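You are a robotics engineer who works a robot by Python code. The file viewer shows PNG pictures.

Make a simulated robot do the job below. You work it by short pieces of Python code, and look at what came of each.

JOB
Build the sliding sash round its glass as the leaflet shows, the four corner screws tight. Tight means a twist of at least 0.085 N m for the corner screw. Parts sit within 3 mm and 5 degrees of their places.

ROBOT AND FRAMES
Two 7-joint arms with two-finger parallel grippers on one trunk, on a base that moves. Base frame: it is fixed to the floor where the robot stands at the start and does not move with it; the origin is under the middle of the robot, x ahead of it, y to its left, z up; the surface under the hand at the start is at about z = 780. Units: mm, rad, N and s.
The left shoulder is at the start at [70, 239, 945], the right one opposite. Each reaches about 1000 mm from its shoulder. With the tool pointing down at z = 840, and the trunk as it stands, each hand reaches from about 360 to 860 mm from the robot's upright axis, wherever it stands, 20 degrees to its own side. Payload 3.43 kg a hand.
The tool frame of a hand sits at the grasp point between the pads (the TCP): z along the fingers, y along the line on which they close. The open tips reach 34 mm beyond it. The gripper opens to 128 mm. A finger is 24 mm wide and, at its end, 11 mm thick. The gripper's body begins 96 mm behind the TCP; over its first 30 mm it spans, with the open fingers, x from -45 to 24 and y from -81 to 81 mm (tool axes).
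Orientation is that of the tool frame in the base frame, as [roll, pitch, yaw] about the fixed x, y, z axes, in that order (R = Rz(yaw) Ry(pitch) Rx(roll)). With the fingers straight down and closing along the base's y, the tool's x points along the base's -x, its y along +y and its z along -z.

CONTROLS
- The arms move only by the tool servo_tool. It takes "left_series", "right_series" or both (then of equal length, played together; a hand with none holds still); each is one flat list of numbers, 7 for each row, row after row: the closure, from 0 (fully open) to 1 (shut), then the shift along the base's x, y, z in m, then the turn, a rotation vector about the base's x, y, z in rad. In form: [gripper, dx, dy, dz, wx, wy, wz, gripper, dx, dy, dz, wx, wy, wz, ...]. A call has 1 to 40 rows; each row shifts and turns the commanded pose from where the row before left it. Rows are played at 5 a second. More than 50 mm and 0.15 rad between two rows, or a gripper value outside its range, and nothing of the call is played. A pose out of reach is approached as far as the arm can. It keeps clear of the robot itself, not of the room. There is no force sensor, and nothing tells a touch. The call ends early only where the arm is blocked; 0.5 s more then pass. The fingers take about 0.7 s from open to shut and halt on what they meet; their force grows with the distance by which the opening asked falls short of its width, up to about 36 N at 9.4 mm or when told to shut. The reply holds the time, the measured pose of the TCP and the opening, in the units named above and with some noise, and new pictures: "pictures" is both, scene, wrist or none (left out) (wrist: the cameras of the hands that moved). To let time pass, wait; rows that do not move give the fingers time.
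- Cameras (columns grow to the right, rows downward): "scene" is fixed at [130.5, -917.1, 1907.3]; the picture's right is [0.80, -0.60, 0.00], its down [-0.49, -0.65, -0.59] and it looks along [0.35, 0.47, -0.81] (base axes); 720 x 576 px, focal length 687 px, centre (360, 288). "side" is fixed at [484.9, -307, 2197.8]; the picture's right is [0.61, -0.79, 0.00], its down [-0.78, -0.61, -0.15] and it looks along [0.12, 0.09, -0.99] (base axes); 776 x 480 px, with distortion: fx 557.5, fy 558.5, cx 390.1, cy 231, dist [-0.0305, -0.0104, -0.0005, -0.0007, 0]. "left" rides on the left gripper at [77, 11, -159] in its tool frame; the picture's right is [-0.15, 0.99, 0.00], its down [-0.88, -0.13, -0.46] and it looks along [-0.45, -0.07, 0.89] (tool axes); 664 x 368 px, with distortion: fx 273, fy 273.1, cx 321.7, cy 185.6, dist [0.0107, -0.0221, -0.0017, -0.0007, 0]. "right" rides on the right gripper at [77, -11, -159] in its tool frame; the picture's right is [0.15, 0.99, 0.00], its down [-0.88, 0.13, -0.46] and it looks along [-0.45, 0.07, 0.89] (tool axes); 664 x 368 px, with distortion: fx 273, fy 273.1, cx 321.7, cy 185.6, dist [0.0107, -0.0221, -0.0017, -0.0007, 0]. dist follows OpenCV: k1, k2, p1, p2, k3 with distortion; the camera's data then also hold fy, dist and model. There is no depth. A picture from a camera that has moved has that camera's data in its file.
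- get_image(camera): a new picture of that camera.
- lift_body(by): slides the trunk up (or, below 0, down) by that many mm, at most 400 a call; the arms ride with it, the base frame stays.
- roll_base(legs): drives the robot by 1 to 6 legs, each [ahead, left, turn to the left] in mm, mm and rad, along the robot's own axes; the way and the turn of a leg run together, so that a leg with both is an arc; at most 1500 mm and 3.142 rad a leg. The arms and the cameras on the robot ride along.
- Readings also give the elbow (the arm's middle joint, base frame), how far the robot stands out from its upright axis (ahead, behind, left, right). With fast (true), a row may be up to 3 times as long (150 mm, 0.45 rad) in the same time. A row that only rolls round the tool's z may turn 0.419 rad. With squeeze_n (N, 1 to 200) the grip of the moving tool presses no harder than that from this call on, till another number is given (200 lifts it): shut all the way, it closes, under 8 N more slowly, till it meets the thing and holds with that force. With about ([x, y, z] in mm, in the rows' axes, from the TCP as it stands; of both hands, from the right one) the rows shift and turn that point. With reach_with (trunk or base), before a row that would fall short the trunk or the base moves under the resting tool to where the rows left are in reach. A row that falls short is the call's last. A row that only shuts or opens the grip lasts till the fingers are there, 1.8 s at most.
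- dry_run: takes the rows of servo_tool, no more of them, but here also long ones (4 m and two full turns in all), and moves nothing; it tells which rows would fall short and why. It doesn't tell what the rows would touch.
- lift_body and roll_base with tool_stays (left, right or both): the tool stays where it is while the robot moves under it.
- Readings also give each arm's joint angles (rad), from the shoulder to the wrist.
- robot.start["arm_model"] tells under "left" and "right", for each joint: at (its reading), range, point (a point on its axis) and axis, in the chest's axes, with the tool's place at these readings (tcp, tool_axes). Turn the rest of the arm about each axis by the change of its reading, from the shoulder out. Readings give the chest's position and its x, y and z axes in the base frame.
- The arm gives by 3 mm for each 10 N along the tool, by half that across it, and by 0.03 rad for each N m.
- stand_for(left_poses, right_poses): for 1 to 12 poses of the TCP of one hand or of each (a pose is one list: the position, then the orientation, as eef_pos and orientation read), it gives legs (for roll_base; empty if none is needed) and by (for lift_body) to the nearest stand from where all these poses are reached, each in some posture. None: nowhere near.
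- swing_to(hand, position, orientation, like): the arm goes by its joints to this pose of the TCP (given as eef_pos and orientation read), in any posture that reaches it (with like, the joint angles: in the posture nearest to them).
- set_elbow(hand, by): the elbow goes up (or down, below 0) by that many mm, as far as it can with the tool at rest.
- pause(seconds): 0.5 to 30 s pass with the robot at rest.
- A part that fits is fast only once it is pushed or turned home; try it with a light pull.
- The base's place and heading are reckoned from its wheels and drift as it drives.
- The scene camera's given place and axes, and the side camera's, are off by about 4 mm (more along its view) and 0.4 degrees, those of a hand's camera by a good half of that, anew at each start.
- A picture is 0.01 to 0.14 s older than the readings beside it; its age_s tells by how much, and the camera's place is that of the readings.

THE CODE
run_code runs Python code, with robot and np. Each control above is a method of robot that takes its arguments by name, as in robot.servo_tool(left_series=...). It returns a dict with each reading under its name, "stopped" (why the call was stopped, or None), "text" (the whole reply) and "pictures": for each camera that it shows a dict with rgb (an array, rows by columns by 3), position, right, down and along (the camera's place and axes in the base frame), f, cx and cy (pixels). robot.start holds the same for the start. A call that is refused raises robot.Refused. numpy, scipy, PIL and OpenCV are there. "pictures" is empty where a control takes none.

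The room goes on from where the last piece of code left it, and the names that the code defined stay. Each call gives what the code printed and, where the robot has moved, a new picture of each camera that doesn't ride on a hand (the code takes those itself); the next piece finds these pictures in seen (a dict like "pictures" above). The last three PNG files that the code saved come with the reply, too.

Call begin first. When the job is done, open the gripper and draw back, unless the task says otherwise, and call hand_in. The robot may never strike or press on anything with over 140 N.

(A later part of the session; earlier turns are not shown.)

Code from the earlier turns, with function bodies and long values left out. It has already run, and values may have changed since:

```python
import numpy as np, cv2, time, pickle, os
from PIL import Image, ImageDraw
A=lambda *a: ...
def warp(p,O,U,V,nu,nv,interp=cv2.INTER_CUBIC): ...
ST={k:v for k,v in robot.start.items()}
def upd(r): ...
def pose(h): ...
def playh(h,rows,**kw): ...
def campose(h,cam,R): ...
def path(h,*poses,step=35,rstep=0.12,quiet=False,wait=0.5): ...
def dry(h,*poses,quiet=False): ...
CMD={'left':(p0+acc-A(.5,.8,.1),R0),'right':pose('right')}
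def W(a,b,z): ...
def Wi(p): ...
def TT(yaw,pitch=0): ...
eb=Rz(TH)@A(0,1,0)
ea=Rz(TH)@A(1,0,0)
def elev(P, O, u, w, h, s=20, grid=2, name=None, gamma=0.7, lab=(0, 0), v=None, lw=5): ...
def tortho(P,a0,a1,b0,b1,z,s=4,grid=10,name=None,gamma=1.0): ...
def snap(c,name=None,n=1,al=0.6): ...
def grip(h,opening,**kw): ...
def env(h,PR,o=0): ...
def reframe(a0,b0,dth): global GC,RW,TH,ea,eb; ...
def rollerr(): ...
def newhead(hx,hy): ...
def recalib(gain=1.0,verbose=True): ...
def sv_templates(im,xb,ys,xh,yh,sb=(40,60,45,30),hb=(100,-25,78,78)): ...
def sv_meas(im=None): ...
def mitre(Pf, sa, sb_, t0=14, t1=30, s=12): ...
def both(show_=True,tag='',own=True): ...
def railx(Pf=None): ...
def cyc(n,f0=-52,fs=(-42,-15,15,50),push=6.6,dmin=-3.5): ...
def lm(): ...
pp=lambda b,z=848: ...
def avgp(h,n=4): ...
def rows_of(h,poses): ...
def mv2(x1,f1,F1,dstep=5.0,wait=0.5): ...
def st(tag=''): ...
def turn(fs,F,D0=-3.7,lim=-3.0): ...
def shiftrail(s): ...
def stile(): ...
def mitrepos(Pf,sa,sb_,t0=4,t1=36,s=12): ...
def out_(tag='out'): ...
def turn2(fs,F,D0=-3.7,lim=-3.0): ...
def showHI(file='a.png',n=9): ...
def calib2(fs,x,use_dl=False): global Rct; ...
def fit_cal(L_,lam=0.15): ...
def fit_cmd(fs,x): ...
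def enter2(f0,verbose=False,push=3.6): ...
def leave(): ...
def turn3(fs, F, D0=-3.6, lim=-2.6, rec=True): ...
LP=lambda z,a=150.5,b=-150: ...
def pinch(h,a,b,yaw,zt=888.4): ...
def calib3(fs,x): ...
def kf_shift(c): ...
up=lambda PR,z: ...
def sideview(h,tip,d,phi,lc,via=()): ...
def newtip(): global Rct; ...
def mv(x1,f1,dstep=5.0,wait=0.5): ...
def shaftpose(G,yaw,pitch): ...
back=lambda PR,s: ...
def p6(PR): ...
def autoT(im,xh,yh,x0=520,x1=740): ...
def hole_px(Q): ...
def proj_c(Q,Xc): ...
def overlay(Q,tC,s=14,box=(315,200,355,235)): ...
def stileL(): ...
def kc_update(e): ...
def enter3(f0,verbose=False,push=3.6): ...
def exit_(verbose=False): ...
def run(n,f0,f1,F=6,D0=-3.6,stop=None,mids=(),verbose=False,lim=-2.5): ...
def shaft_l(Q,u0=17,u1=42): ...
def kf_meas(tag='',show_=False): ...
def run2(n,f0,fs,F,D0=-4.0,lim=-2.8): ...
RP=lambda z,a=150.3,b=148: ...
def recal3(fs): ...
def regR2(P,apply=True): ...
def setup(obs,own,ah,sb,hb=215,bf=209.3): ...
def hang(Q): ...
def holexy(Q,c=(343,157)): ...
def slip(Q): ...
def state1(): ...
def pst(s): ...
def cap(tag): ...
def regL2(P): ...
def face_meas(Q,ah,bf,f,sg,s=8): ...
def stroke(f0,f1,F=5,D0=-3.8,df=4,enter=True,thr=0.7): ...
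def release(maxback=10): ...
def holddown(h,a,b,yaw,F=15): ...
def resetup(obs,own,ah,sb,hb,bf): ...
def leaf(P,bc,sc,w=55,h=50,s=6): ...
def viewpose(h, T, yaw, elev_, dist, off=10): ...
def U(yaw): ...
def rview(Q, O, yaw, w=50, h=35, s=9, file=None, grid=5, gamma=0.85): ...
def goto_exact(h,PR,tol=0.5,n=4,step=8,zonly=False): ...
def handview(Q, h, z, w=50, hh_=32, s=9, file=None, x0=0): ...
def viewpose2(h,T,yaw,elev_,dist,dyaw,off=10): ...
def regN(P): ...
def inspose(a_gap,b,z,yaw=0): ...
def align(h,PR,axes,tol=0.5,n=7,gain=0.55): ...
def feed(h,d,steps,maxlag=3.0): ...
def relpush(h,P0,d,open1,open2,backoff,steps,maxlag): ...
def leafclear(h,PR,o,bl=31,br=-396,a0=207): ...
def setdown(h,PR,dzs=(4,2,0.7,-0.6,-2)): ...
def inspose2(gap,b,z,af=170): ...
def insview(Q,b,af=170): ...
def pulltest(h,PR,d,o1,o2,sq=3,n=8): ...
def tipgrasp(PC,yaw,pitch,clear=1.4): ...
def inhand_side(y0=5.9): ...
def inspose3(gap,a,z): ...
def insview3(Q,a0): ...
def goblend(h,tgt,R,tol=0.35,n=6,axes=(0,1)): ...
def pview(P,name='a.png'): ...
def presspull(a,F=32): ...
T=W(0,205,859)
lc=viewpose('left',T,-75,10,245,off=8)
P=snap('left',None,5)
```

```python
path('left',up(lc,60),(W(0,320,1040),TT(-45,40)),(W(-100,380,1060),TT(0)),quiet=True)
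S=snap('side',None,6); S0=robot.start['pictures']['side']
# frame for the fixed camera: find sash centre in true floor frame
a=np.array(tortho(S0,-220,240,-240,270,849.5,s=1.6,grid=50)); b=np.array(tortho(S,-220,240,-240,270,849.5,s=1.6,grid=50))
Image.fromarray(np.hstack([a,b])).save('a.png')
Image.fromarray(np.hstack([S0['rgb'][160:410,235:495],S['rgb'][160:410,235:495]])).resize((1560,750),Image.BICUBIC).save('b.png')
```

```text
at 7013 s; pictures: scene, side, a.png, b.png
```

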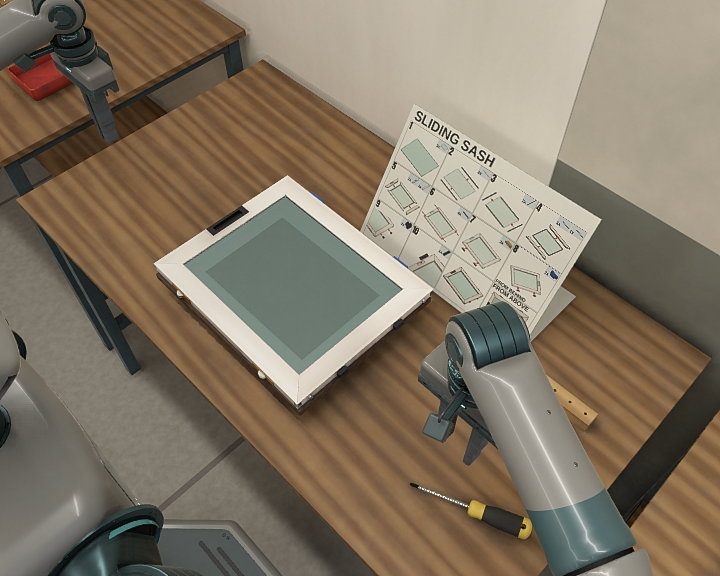

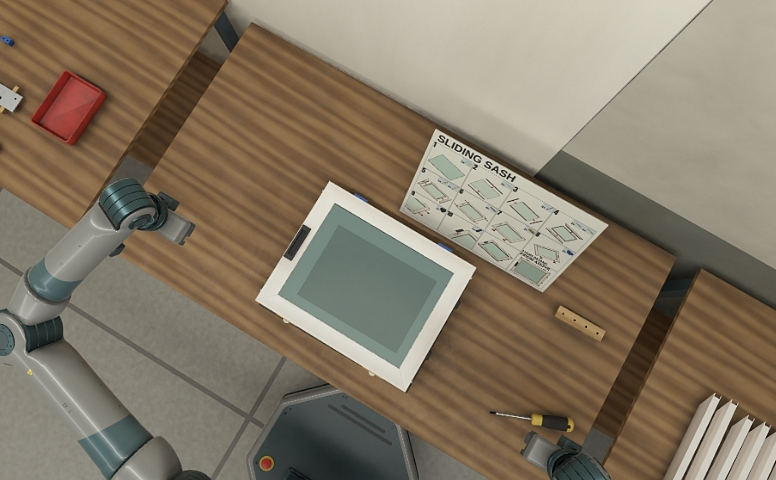

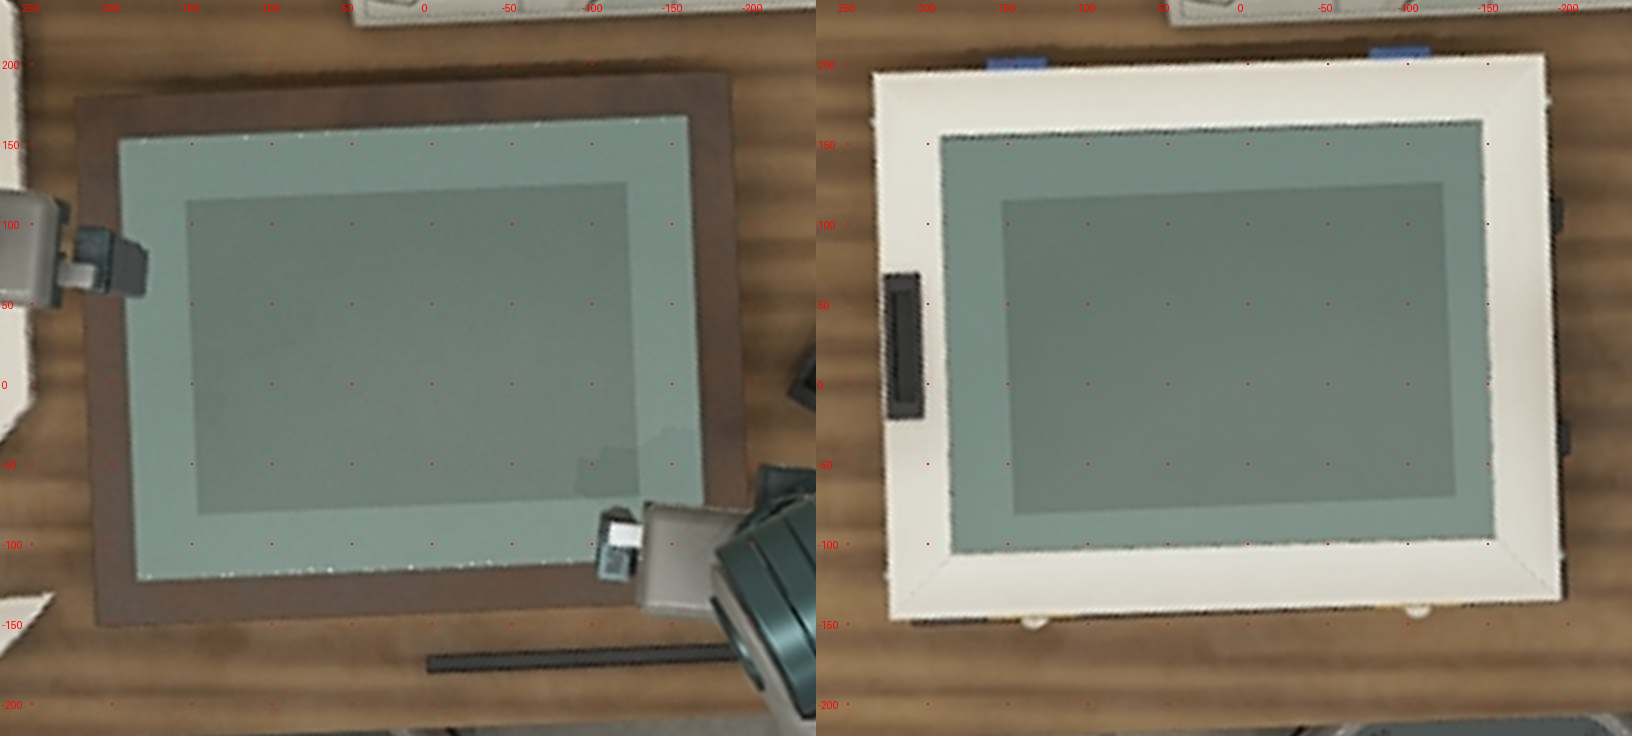

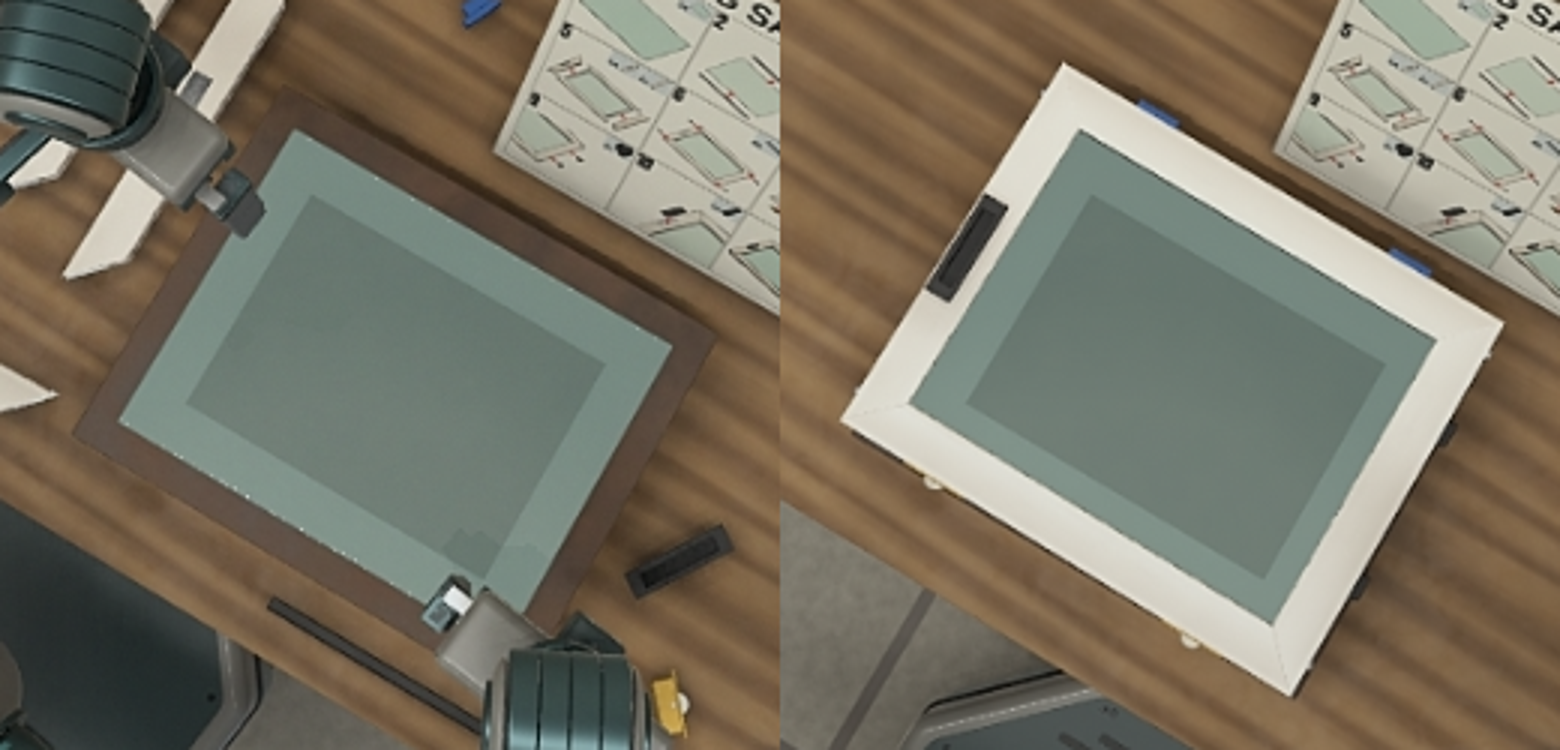

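```python
from scipy.ndimage import gaussian_filter1d
def rectfit(Pp,c,th,ha,hb,z,sign,w=7,frac=0.75,sides=(0,1,2,3)):
    # fit a rectangle (centre c in W, angle th rad, half sizes) ; sign=+1 if brighter inside
    c=np.array(c,float)
    for it in range(3):
        u=A(np.cos(th),np.sin(th)); v=A(-np.sin(th),np.cos(th)); rows=[]; rhs=[]
        for k,(n,t,hn,ht) in enumerate([(u,v,ha,hb),(-u,v,ha,hb),(v,u,hb,ha),(-v,u,hb,ha)]):
            if k not in sides: continue
            for s in np.linspace(-frac,frac,9)*ht:
                o=c+n*(hn-w)+t*(s-8); O=W(o[0],o[1],z); n3=n[0]*ea+n[1]*eb; t3=t[0]*ea+t[1]*eb
                im=warp(Pp,O,n3*0.2,t3*1.0,int(2*w/0.2)+1,17).astype(float).mean(2).mean(0)
                g=-sign*np.gradient(gaussian_filter1d(im,4)); i=np.argmax(g[5:-5])+5
                lo,hi=max(i-9,0),i+10; ww=np.clip(g[lo:hi]-0.4*g[i],0,None); d=(np.arange(len(g))[lo:hi]*ww).sum()/ww.sum()*0.2-w
                pt=t*s; rot=A(-pt[1],pt[0])@n
                rows.append([n[0],n[1],rot,k<2,k>=2]); rhs.append(d)
        M=np.array(rows,float); r=np.array(rhs); wt=np.ones(len(r))
        for j in range(5):
            x=np.linalg.lstsq(M*wt[:,None],r*wt,rcond=None)[0]; res=r-M@x; wt=1/np.sqrt(1+(res/0.4)**2)
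        c+=x[:2]; th+=x[2]; ha+=x[3]; hb+=x[4]
    return c,th,ha,hb,np.median(np.abs(res))
def offs(S):
    pad=rectfit(S,(22,10),0.04,98,138,847.5,-1); fr=rectfit(S,(27,18),0.028,170,209.6,858.2,1,w=9,frac=0.6); fi=rectfit(S,fr[0],fr[1],130,169.6,858.2,-1)
    for n,x in (('pad',pad),('outer',fr),('inner',fi)): print(n,x[0].round(2),round(np.degrees(x[1]),2),np.round(x[2:],2))
    d=(fr[0]+fi[0])/2-pad[0]; print('sash - pad',d.round(2),round(np.degrees((fr[1]+fi[1])/2-pad[1]),2)); return d
offs(S)
print('start pad',rectfit(S0,(22,10),0.04,98,138,847.5,-1)); print('start glass',rectfit(S0,(22,10),0.04,138,178,851.5,1,frac=0.6))
```

```text
pad [22.6  12.66] 2.36 [ 98.56 138.37   0.05]
outer [29.61 19.03] 1.74 [169.69 208.5    0.09]
inner [29.23 19.  ] 1.67 [130.13 168.79   0.07]
sash - pad [6.82 6.36] -0.65
start pad (array([22.581, 12.728]), np.float64(0.041493488295390464), np.float64(98.55563340968227), np.float64(138.35591153005797), np.float64(0.035320687952249005))
start glass (array([22.533, 12.56 ]), np.float64(0.041919128579197266), np.float64(137.87569511348866), np.float64(177.58786125223784), np.float64(0.035478631971975566))
at 7013 s; pictures: none, as the robot has not moved
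```

```python
grip('left',100)
Rp=TT(-90+0.65); pp=(W(0,232,881),Rp)
print(env('left',pp,100),dry('left',(W(0,260,1000),Rp),up(pp,40),pp))
path('left',(W(-30,300,1030),TT(-45)),(W(0,240,980),Rp),up(pp,35),quiet=True); path('left',pp,quiet=True,step=10)
print(avgp('left',2))
P=snap('left',None,3); Image.fromarray(P['rgb']).resize((1328,736)).save('a.png')
```

```text
left opening 100.6
6 rows: every row is in reach
{'table': 67, 'sash': 10, 'block': 649, 'leaf': 999} True
[ -1.09 233.57 880.65]
at 7022 s; pictures: scene, side, a.png
```

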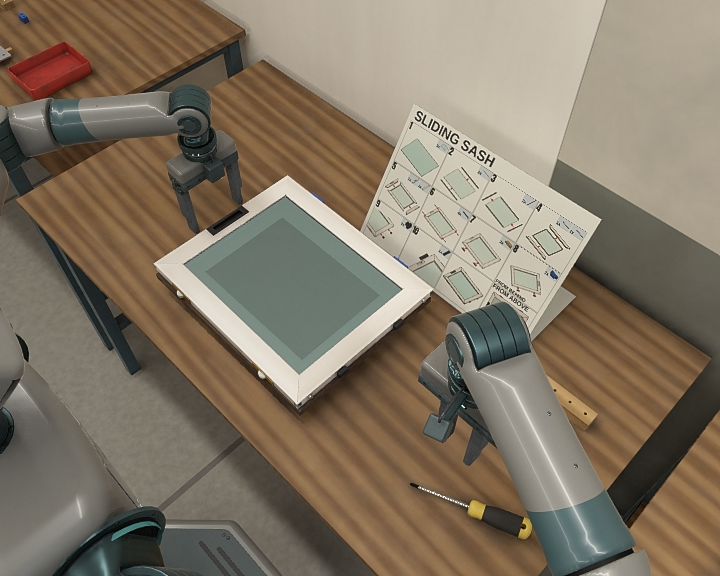

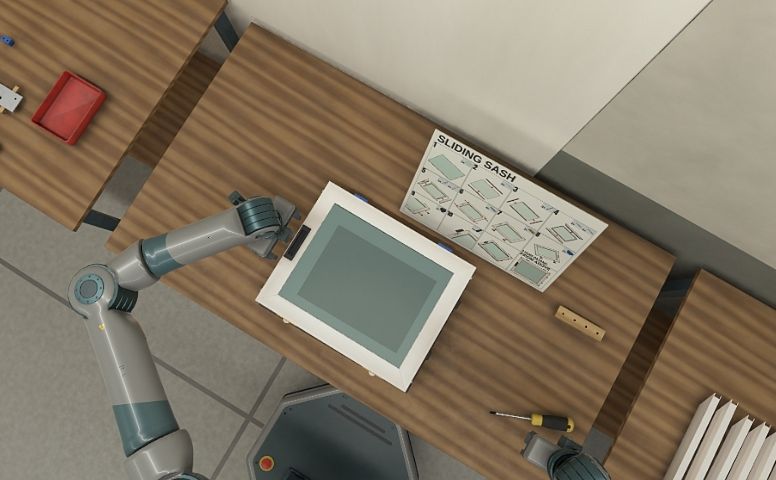

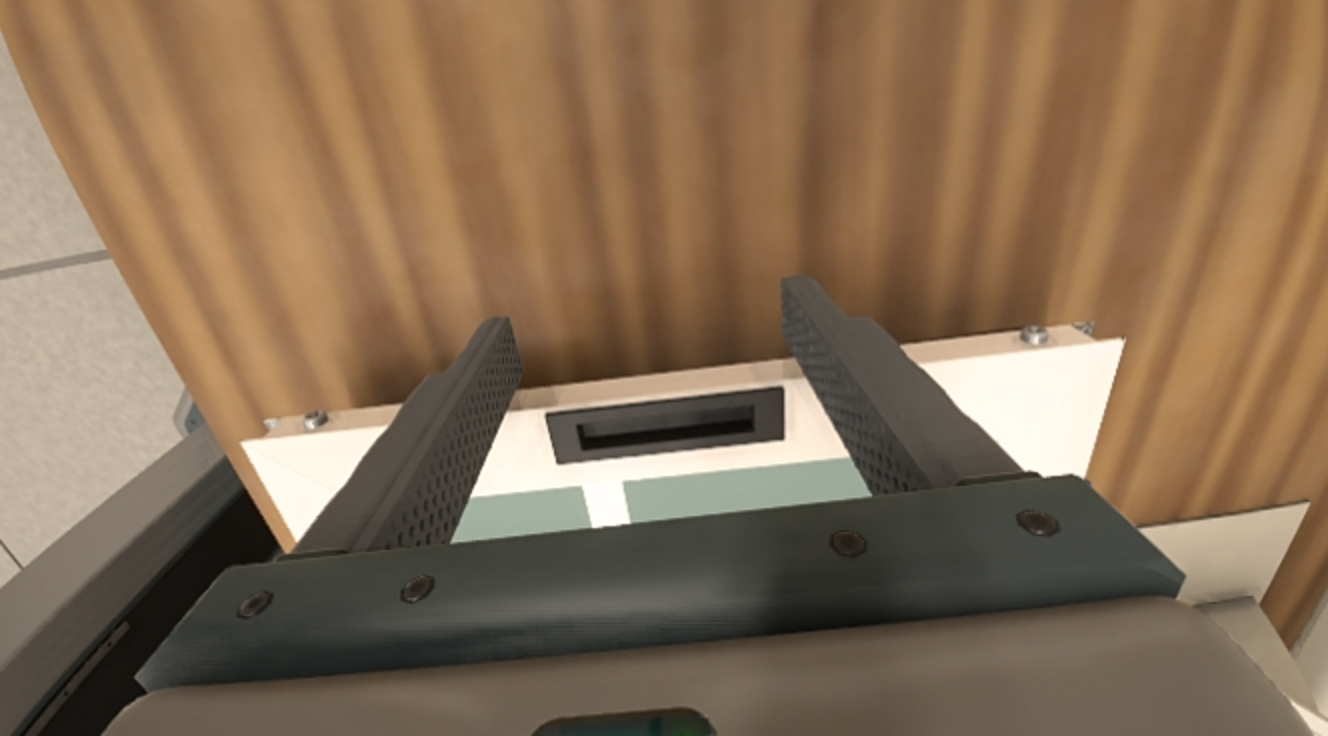

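```python
PAD=A(22.55,12.6); PADTH=0.0417; EST=[A(29.4,19.0),0.030]
def track():
    S=snap('side',None,3)
    fi=rectfit(S,EST[0],EST[1],130.1,168.8,858.2,-1); EST[0],EST[1]=fi[0],fi[1]
    d=fi[0]+A(0.15,0)-PAD; t=PADTH; dd=A(np.cos(t)*d[0]+np.sin(t)*d[1],-np.sin(t)*d[0]+np.cos(t)*d[1])
    print('   off',dd.round(2),round(np.degrees(fi[1]-PADTH),2),np.round(fi[2:],2)); return dd
track()
feed('left',-eb,[9],maxlag=3)
for k in range(10):
    if not feed('left',-eb,[1.5],maxlag=4.5): break
    d=track()
    if d[1]<1.2: break
```

```text
off [7.08 6.09] -0.71 [130.14 168.77   0.11]
feed 9 [ -1.64 223.78 881.  ] lag 0.8 100.6
feed 1.5 [ -2.29 222.63 879.7 ] lag 1.1 100.6
   off [7.09 6.11] -0.7 [130.13 168.81   0.14]
feed 1.5 [ -2.22 222.32 879.6 ] lag 2.3 100.6
   off [7.1  6.09] -0.7 [130.14 168.79   0.12]
feed 1.5 [ -1.98 221.7  880.5 ] lag 3.2 100.8
   off [7.11 6.09] -0.7 [130.15 168.77   0.13]
feed 1.5 [ -2.1  221.51 880.6 ] lag 4.5 100.5
at 7033 s; pictures: scene, side
```

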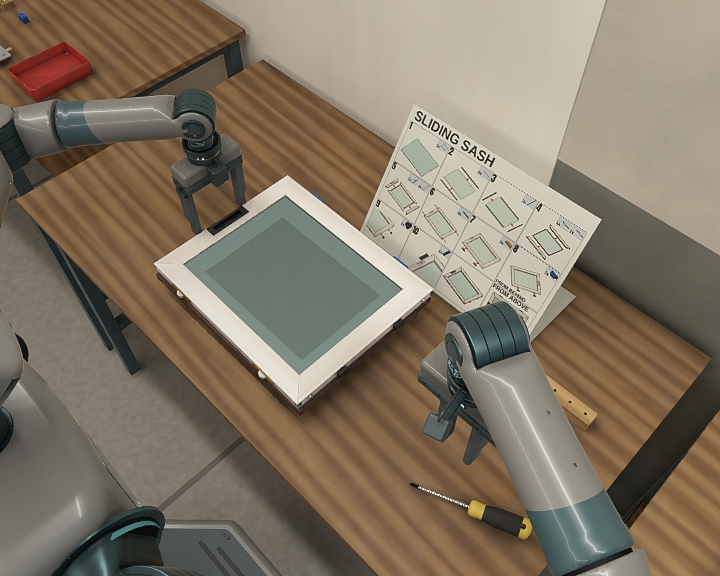

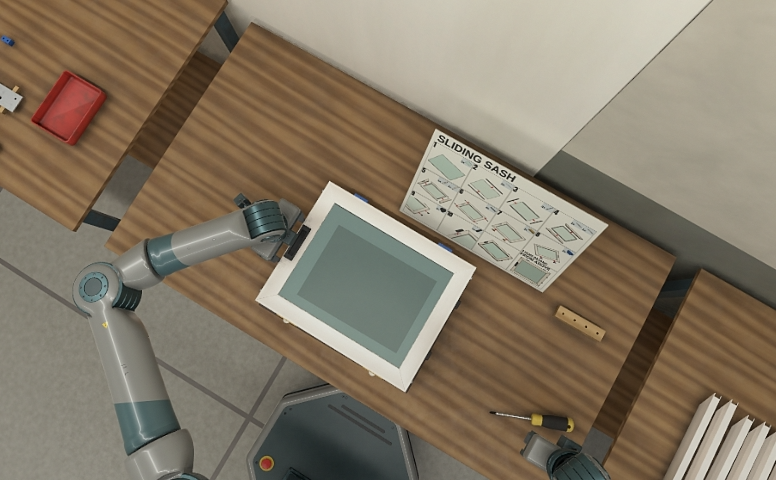

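```python
d=track()
for k in range(10):
    ok=feed('left',-eb,[1.0],maxlag=7)
    d=track()
    if d[1]<1.0 or not ok: break
```

```text
off [7.11 6.03] -0.7 [130.15 168.81   0.13]
feed 1.0 [ -1.97 221.75 878.5 ] lag 5.7 100.3
   off [7.13 5.76] -0.68 [130.16 168.85   0.11]
feed 1.0 [ -2.51 220.34 879.3 ] lag 5.3 100.3
   off [7.18 4.39] -0.61 [130.15 168.82   0.1 ]
feed 1.0 [ -1.57 219.55 879.8 ] lag 5.6 100.3
   off [7.21 2.91] -0.51 [130.11 168.83   0.07]
feed 1.0 [ -1.49 219.35 879.8 ] lag 6.3 100.3
   off [7.22 2.65] -0.49 [130.12 168.8    0.1 ]
feed 1.0 [ -1.6  216.54 879.1 ] lag 4.5 100.4
   off [7.43 1.43] -0.51 [130.14 168.81   0.07]
feed 1.0 [ -1.57 216.29 879.1 ] lag 5.2 100.4
   off [7.44 1.17] -0.51 [130.15 168.81   0.07]
feed 1.0 [ -0.57 215.24 879.  ] lag 5.2 100.4
   off [ 7.68 -0.13] -0.51 [130.15 168.81   0.14]
at 7046 s; pictures: scene, side
```

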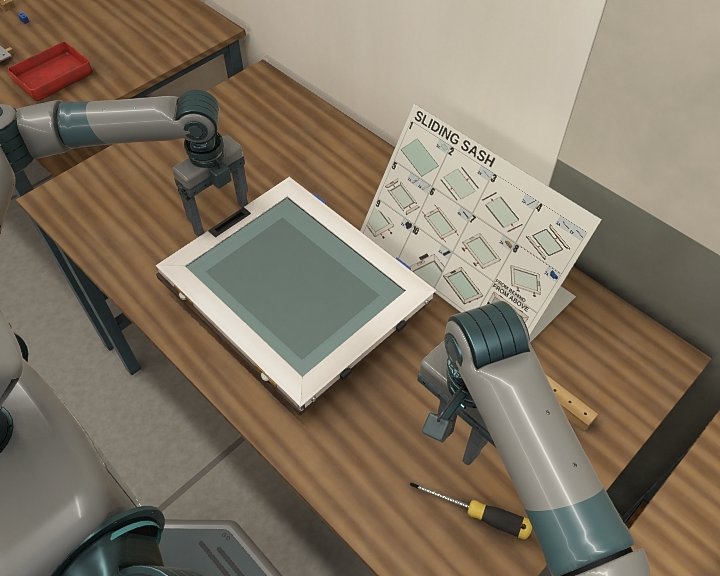

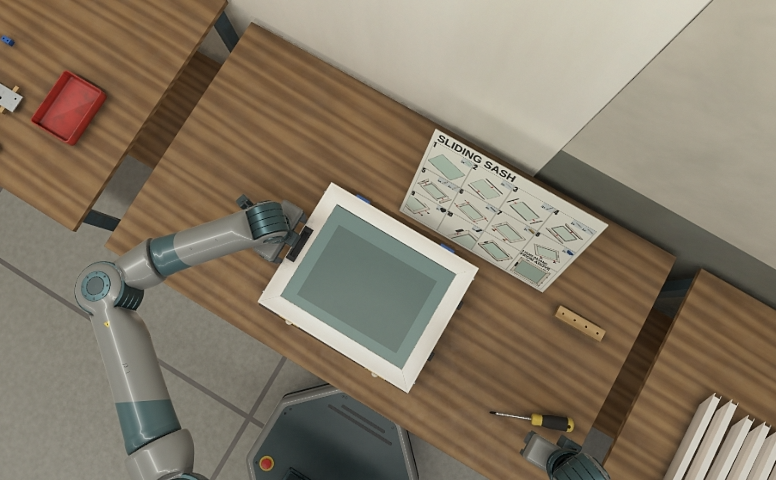

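```python
path('left',(CMD['left'][0]+eb*20,CMD['left'][1]),quiet=True,step=4); path('left',(W(0,235,980),Rp),quiet=True)
track()
Rq=TT(0.9); pq=(W(191,4,881),Rq)
print(env('left',pq,100),leafclear('left',pq,100),leafclear('left',up(pq,80),100),dry('left',(W(100,120,1000),TT(-30)),up(pq,80),pq))
```

```text
off [ 7.74 -0.15] -0.51 [130.2  168.84   0.08]
6 rows: every row is in reach
{'table': 67, 'sash': 5, 'block': 371, 'leaf': 35} (34.7, 242) (76.2, 242) True
at 7050 s; pictures: scene, side
```

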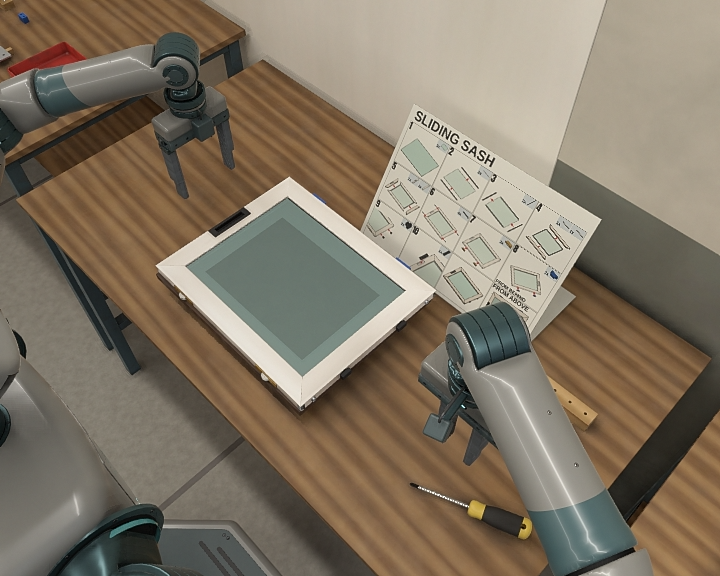

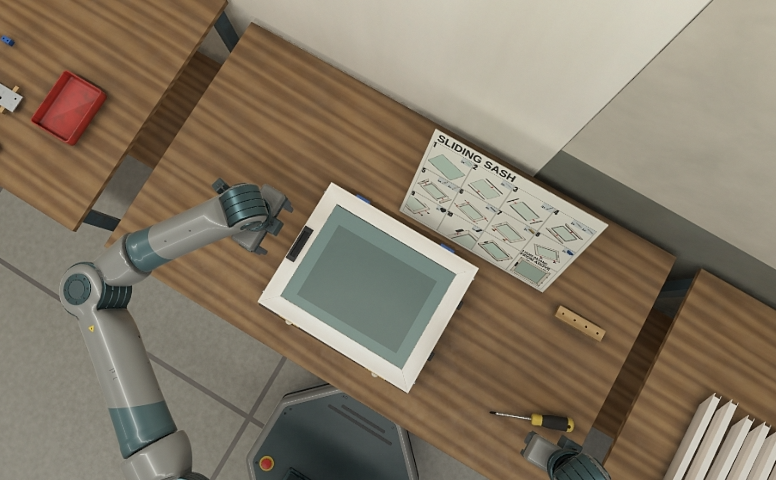

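```python
path('left',(W(100,120,1000),TT(-30)),up(pq,80),quiet=True); path('left',up(pq,24),quiet=True,step=12)
P=snap('left',None,3); tortho(P,130,230,-130,130,858.2,s=4,grid=10,name='a.png'); print(avgp('left',2))
Image.fromarray(P['rgb']).resize((1328,736)).save('b.png')
```

```text
[190.76   7.36 903.55]
at 7057 s; pictures: scene, side, a.png, b.png
```

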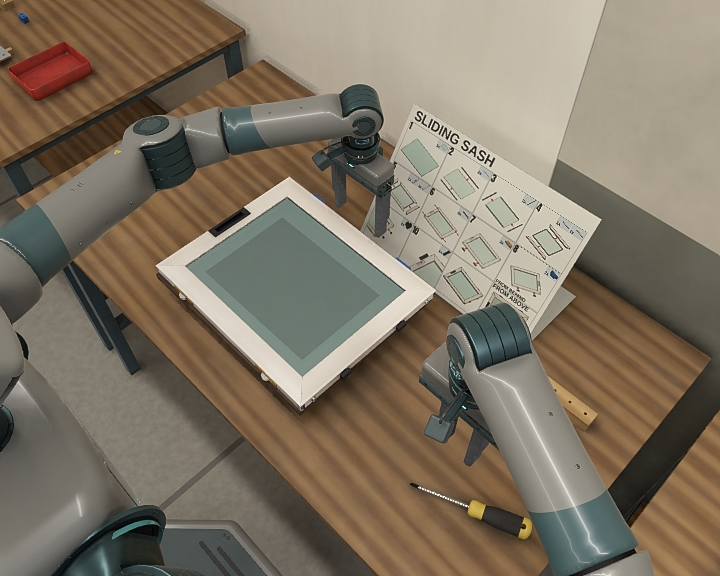

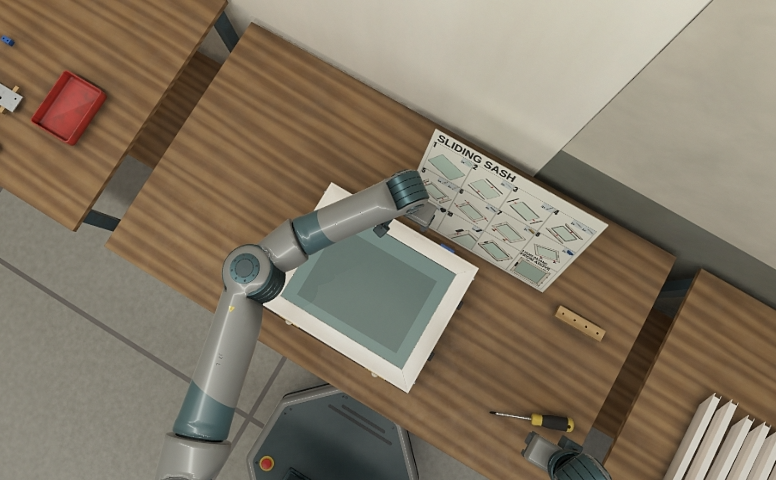

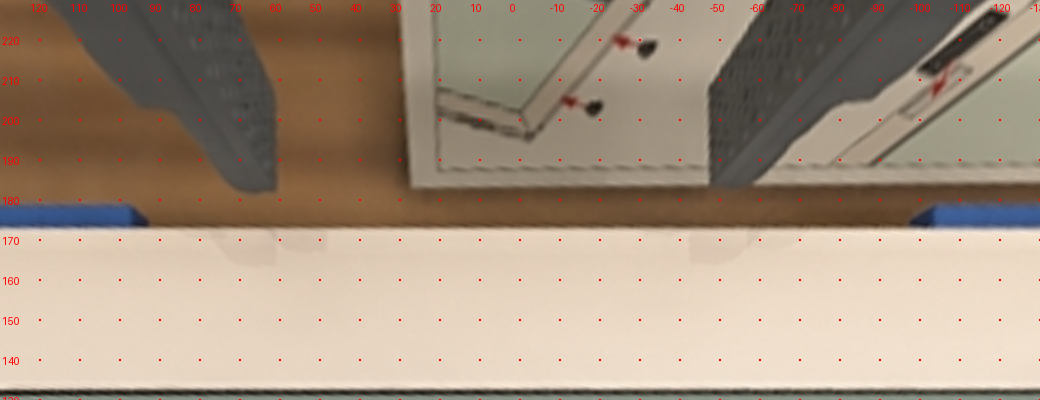

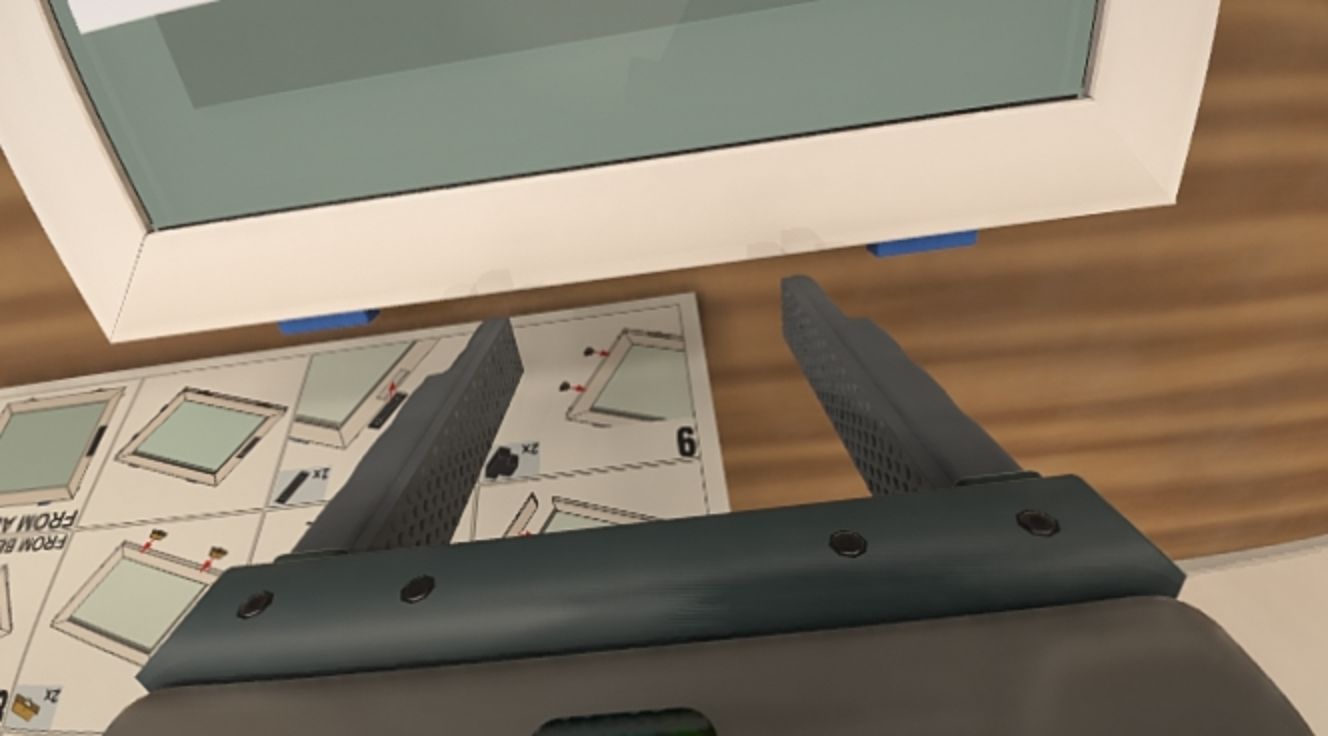

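```python
LEAFPIC=P
path('left',(pq[0]+ea*1.5,pq[1]),quiet=True,step=6); print(avgp('left',1)); track()
feed('left',-ea,[6,2,1.5],maxlag=3.5)
for k in range(16):
    ok=feed('left',-ea,[1.0],maxlag=7.5)
    d=track()
    if d[0]<0.9 or not ok: break
Image.fromarray(LEAFPIC['rgb'][160:280,110:300]).rotate(180).resize((1140,720),Image.BICUBIC).save('a.png')
```

```text
[191.49   6.54 878.4 ]
code565:13: RuntimeWarning: invalid value encountered in scalar divide
  lo,hi=max(i-9,0),i+10; ww=np.clip(g[lo:hi]-0.4*g[i],0,None); d=(np.arange(len(g))[lo:hi]*ww).sum()/ww.sum()*0.2-w
Traceback (most recent call last):
  File "code571", line 2, in <module>
    path('left',(pq[0]+ea*1.5,pq[1]),quiet=True,step=6); print(avgp('left',1)); track()
                                                                                ~~~~~^^
  File "code567", line 4, in track
    fi=rectfit(S,EST[0],EST[1],130.1,168.8,858.2,-1); EST[0],EST[1]=fi[0],fi[1]
  File "code565", line 18, in rectfit
    x=np.linalg.lstsq(M*wt[:,None],r*wt,rcond=None)[0]; res=r-M@x; wt=1/np.sqrt(1+(res/0.4)**2)
      ~~~~~~~~~~~~~~~^^^^^^^^^^^^^^^^^^^^^^^^^^^^^^
numpy.linalg.LinAlgError: SVD did not converge in Linear Least Squares
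at 7060 s; pictures: scene, side
```

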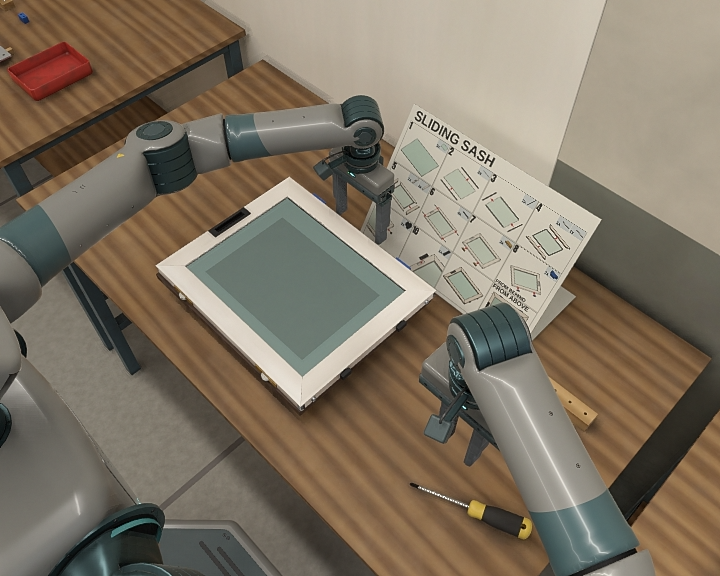

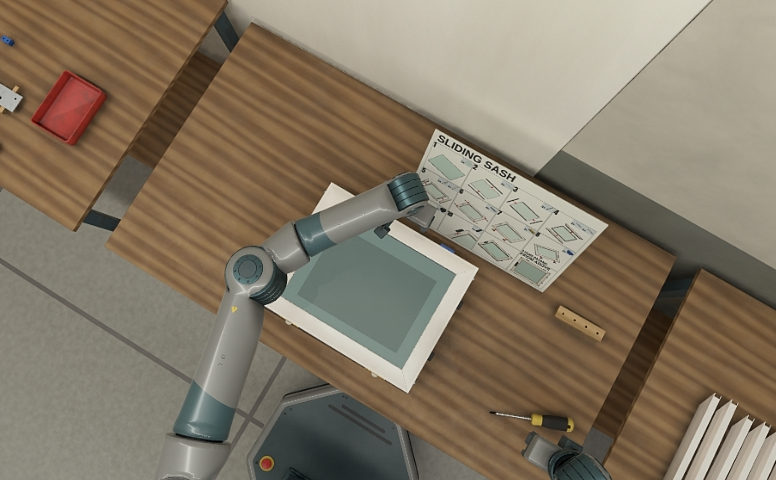

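```python
def track():
    S=snap('side',None,3); c=EST[0].copy(); th=EST[1]; ha,hb=130.15,168.81; w=6
    for it in range(3):
        u=A(np.cos(th),np.sin(th)); v=A(-np.sin(th),np.cos(th)); rows=[]; rhs=[]
        for (n,t,hn,ht) in [(-u,v,ha,hb),(-v,u,hb,ha)]:
            for s in np.linspace(-0.8,0.8,11)*ht:
                o=c+n*(hn-w)+t*(s-8); n3=n[0]*ea+n[1]*eb; t3=t[0]*ea+t[1]*eb
                im=warp(S,W(o[0],o[1],858.2),n3*0.2,t3*1.0,int(2*w/0.2)+1,17).astype(float).mean(2).mean(0)
                g=np.gradient(gaussian_filter1d(im,4)); i=np.argmax(g[5:-5])+5
                if g[i]<1.5: continue
                lo,hi=max(i-9,0),i+10; ww=np.clip(g[lo:hi]-0.4*g[i],0,None); d=(np.arange(len(g))[lo:hi]*ww).sum()/ww.sum()*0.2-w
                pt=t*s; rows.append([n[0],n[1],A(-pt[1],pt[0])@n]); rhs.append(d)
        M=np.array(rows); r=np.array(rhs); wt=np.ones(len(r))
        for j in range(5):
            x=np.linalg.lstsq(M*wt[:,None],r*wt,rcond=None)[0]; res=r-M@x; wt=1/np.sqrt(1+(res/0.4)**2)
        c+=x[:2]; th+=x[2]
    EST[0],EST[1]=c,th
    d=c+A(0.15,0)-PAD; t=PADTH; dd=A(np.cos(t)*d[0]+np.sin(t)*d[1],-np.sin(t)*d[0]+np.cos(t)*d[1])
    print('   off',dd.round(2),round(np.degrees(th-PADTH),2),len(r),np.median(np.abs(res)).round(2)); return dd
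d=track()
if abs(d[0]-7.7)<1:
    feed('left',-ea,[5,2,1.5],maxlag=3.5)
    for k in range(16):
        ok=feed('left',-ea,[1.0],maxlag=7.5)
        d=track()
        if d[0]<0.9 or not ok: break
Image.fromarray(LEAFPIC['rgb'][160:280,110:300]).rotate(180).resize((1140,720),Image.BICUBIC).save('a.png')
```

```text
off [ 7.46 -0.3 ] -0.47 22 0.12
feed 5 [186.04   5.13 879.45] lag -1.5 100.3
feed 2 [183.74   5.24 879.4 ] lag -1.8 100.3
feed 1.5 [184.18   6.2  881.3 ] lag 0.1 100.3
feed 1.0 [184.13   6.21 881.3 ] lag 1.1 100.3
   off [ 7.35 -0.22] -0.46 22 0.09
feed 1.0 [183.83   6.24 881.3 ] lag 1.8 100.3
   off [ 7.22 -0.19] -0.46 22 0.09
feed 1.0 [181.68   5.83 879.1 ] lag 0.7 100.3
   off [ 5.65 -0.21] -0.3 22 0.16
feed 1.0 [181.24   5.37 879.6 ] lag 1.2 100.3
   off [ 4.9  -0.25] -0.26 22 0.11
feed 1.0 [180.35   6.61 880.4 ] lag 1.3 100.3
   off [ 3.77 -0.35] -0.23 22 0.13
feed 1.0 [180.45   5.54 879.6 ] lag 2.5 100.3
   off [ 3.08 -0.43] -0.17 22 0.12
feed 1.0 [177.22   6.44 879.2 ] lag 0.2 100.3
   off [ 1.64 -0.56] -0.12 22 0.05
feed 1.0 [174.81   6.97 879.6 ] lag -1.2 100.3
   off [ 0.16 -0.74] -0.1 22 0.07
at 7083 s; pictures: scene, side, a.png
```

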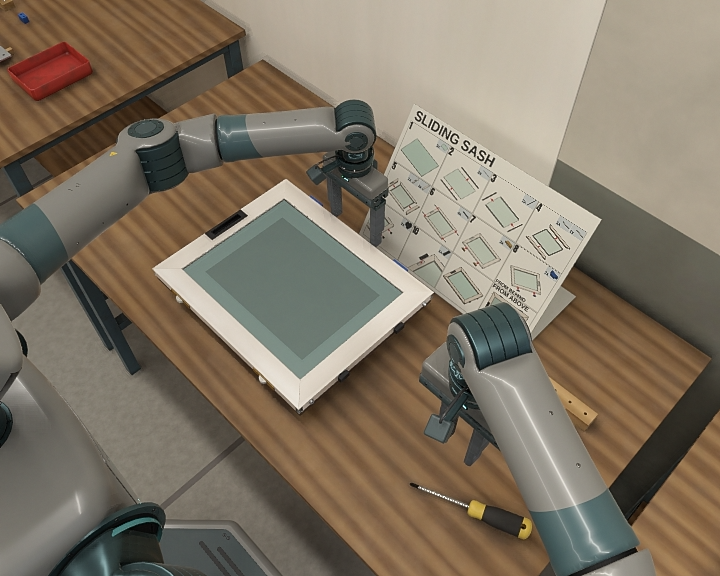

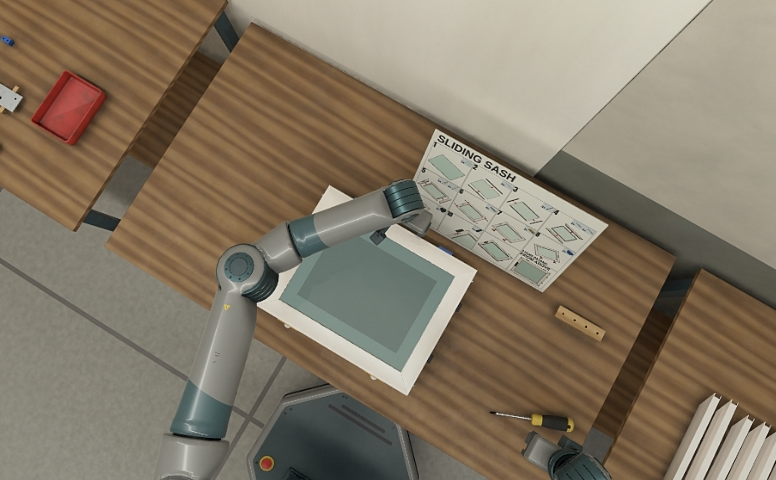

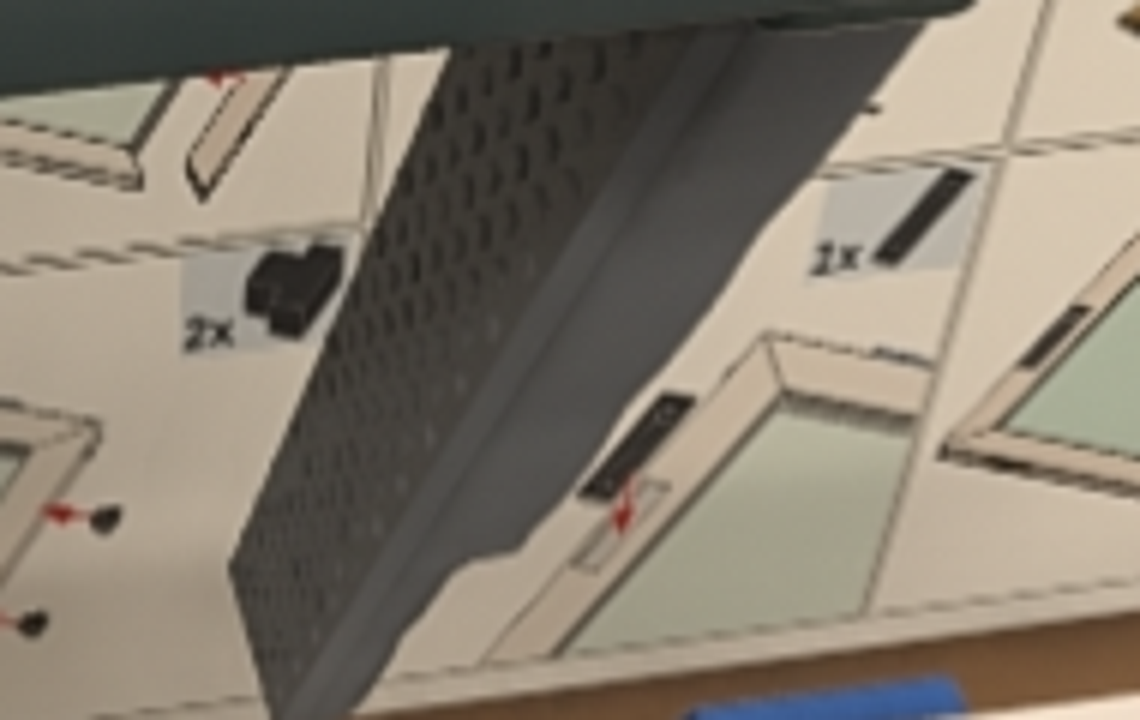

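```python
path('left',(CMD['left'][0]+ea*12,CMD['left'][1]),quiet=True,step=3); path('left',up(CMD['left'],110),quiet=True,step=20)
reframe(-6.9,-6.9,0.6)
lp=campose('left',W(-150,0,1230),TT(0,-10)); print(Wi(lp[0]),dry('left',(W(60,0,1040),TT(0)),lp))
path('left',(W(60,0,1040),TT(0)),lp,quiet=True)
P=snap('left',None,5); tortho(P,-195,195,-235,235,858.2,s=2.6,grid=0,name='a.png')
Image.fromarray(P['rgb']).resize((1328,736)).save('b.png')
```

```text
GC [ 472.581 -245.487    0.   ] TH 5.866019330048013
4 rows: every row is in reach
[-101.78   -11.    1060.045] True
at 7090 s; pictures: scene, side, a.png, b.png
```

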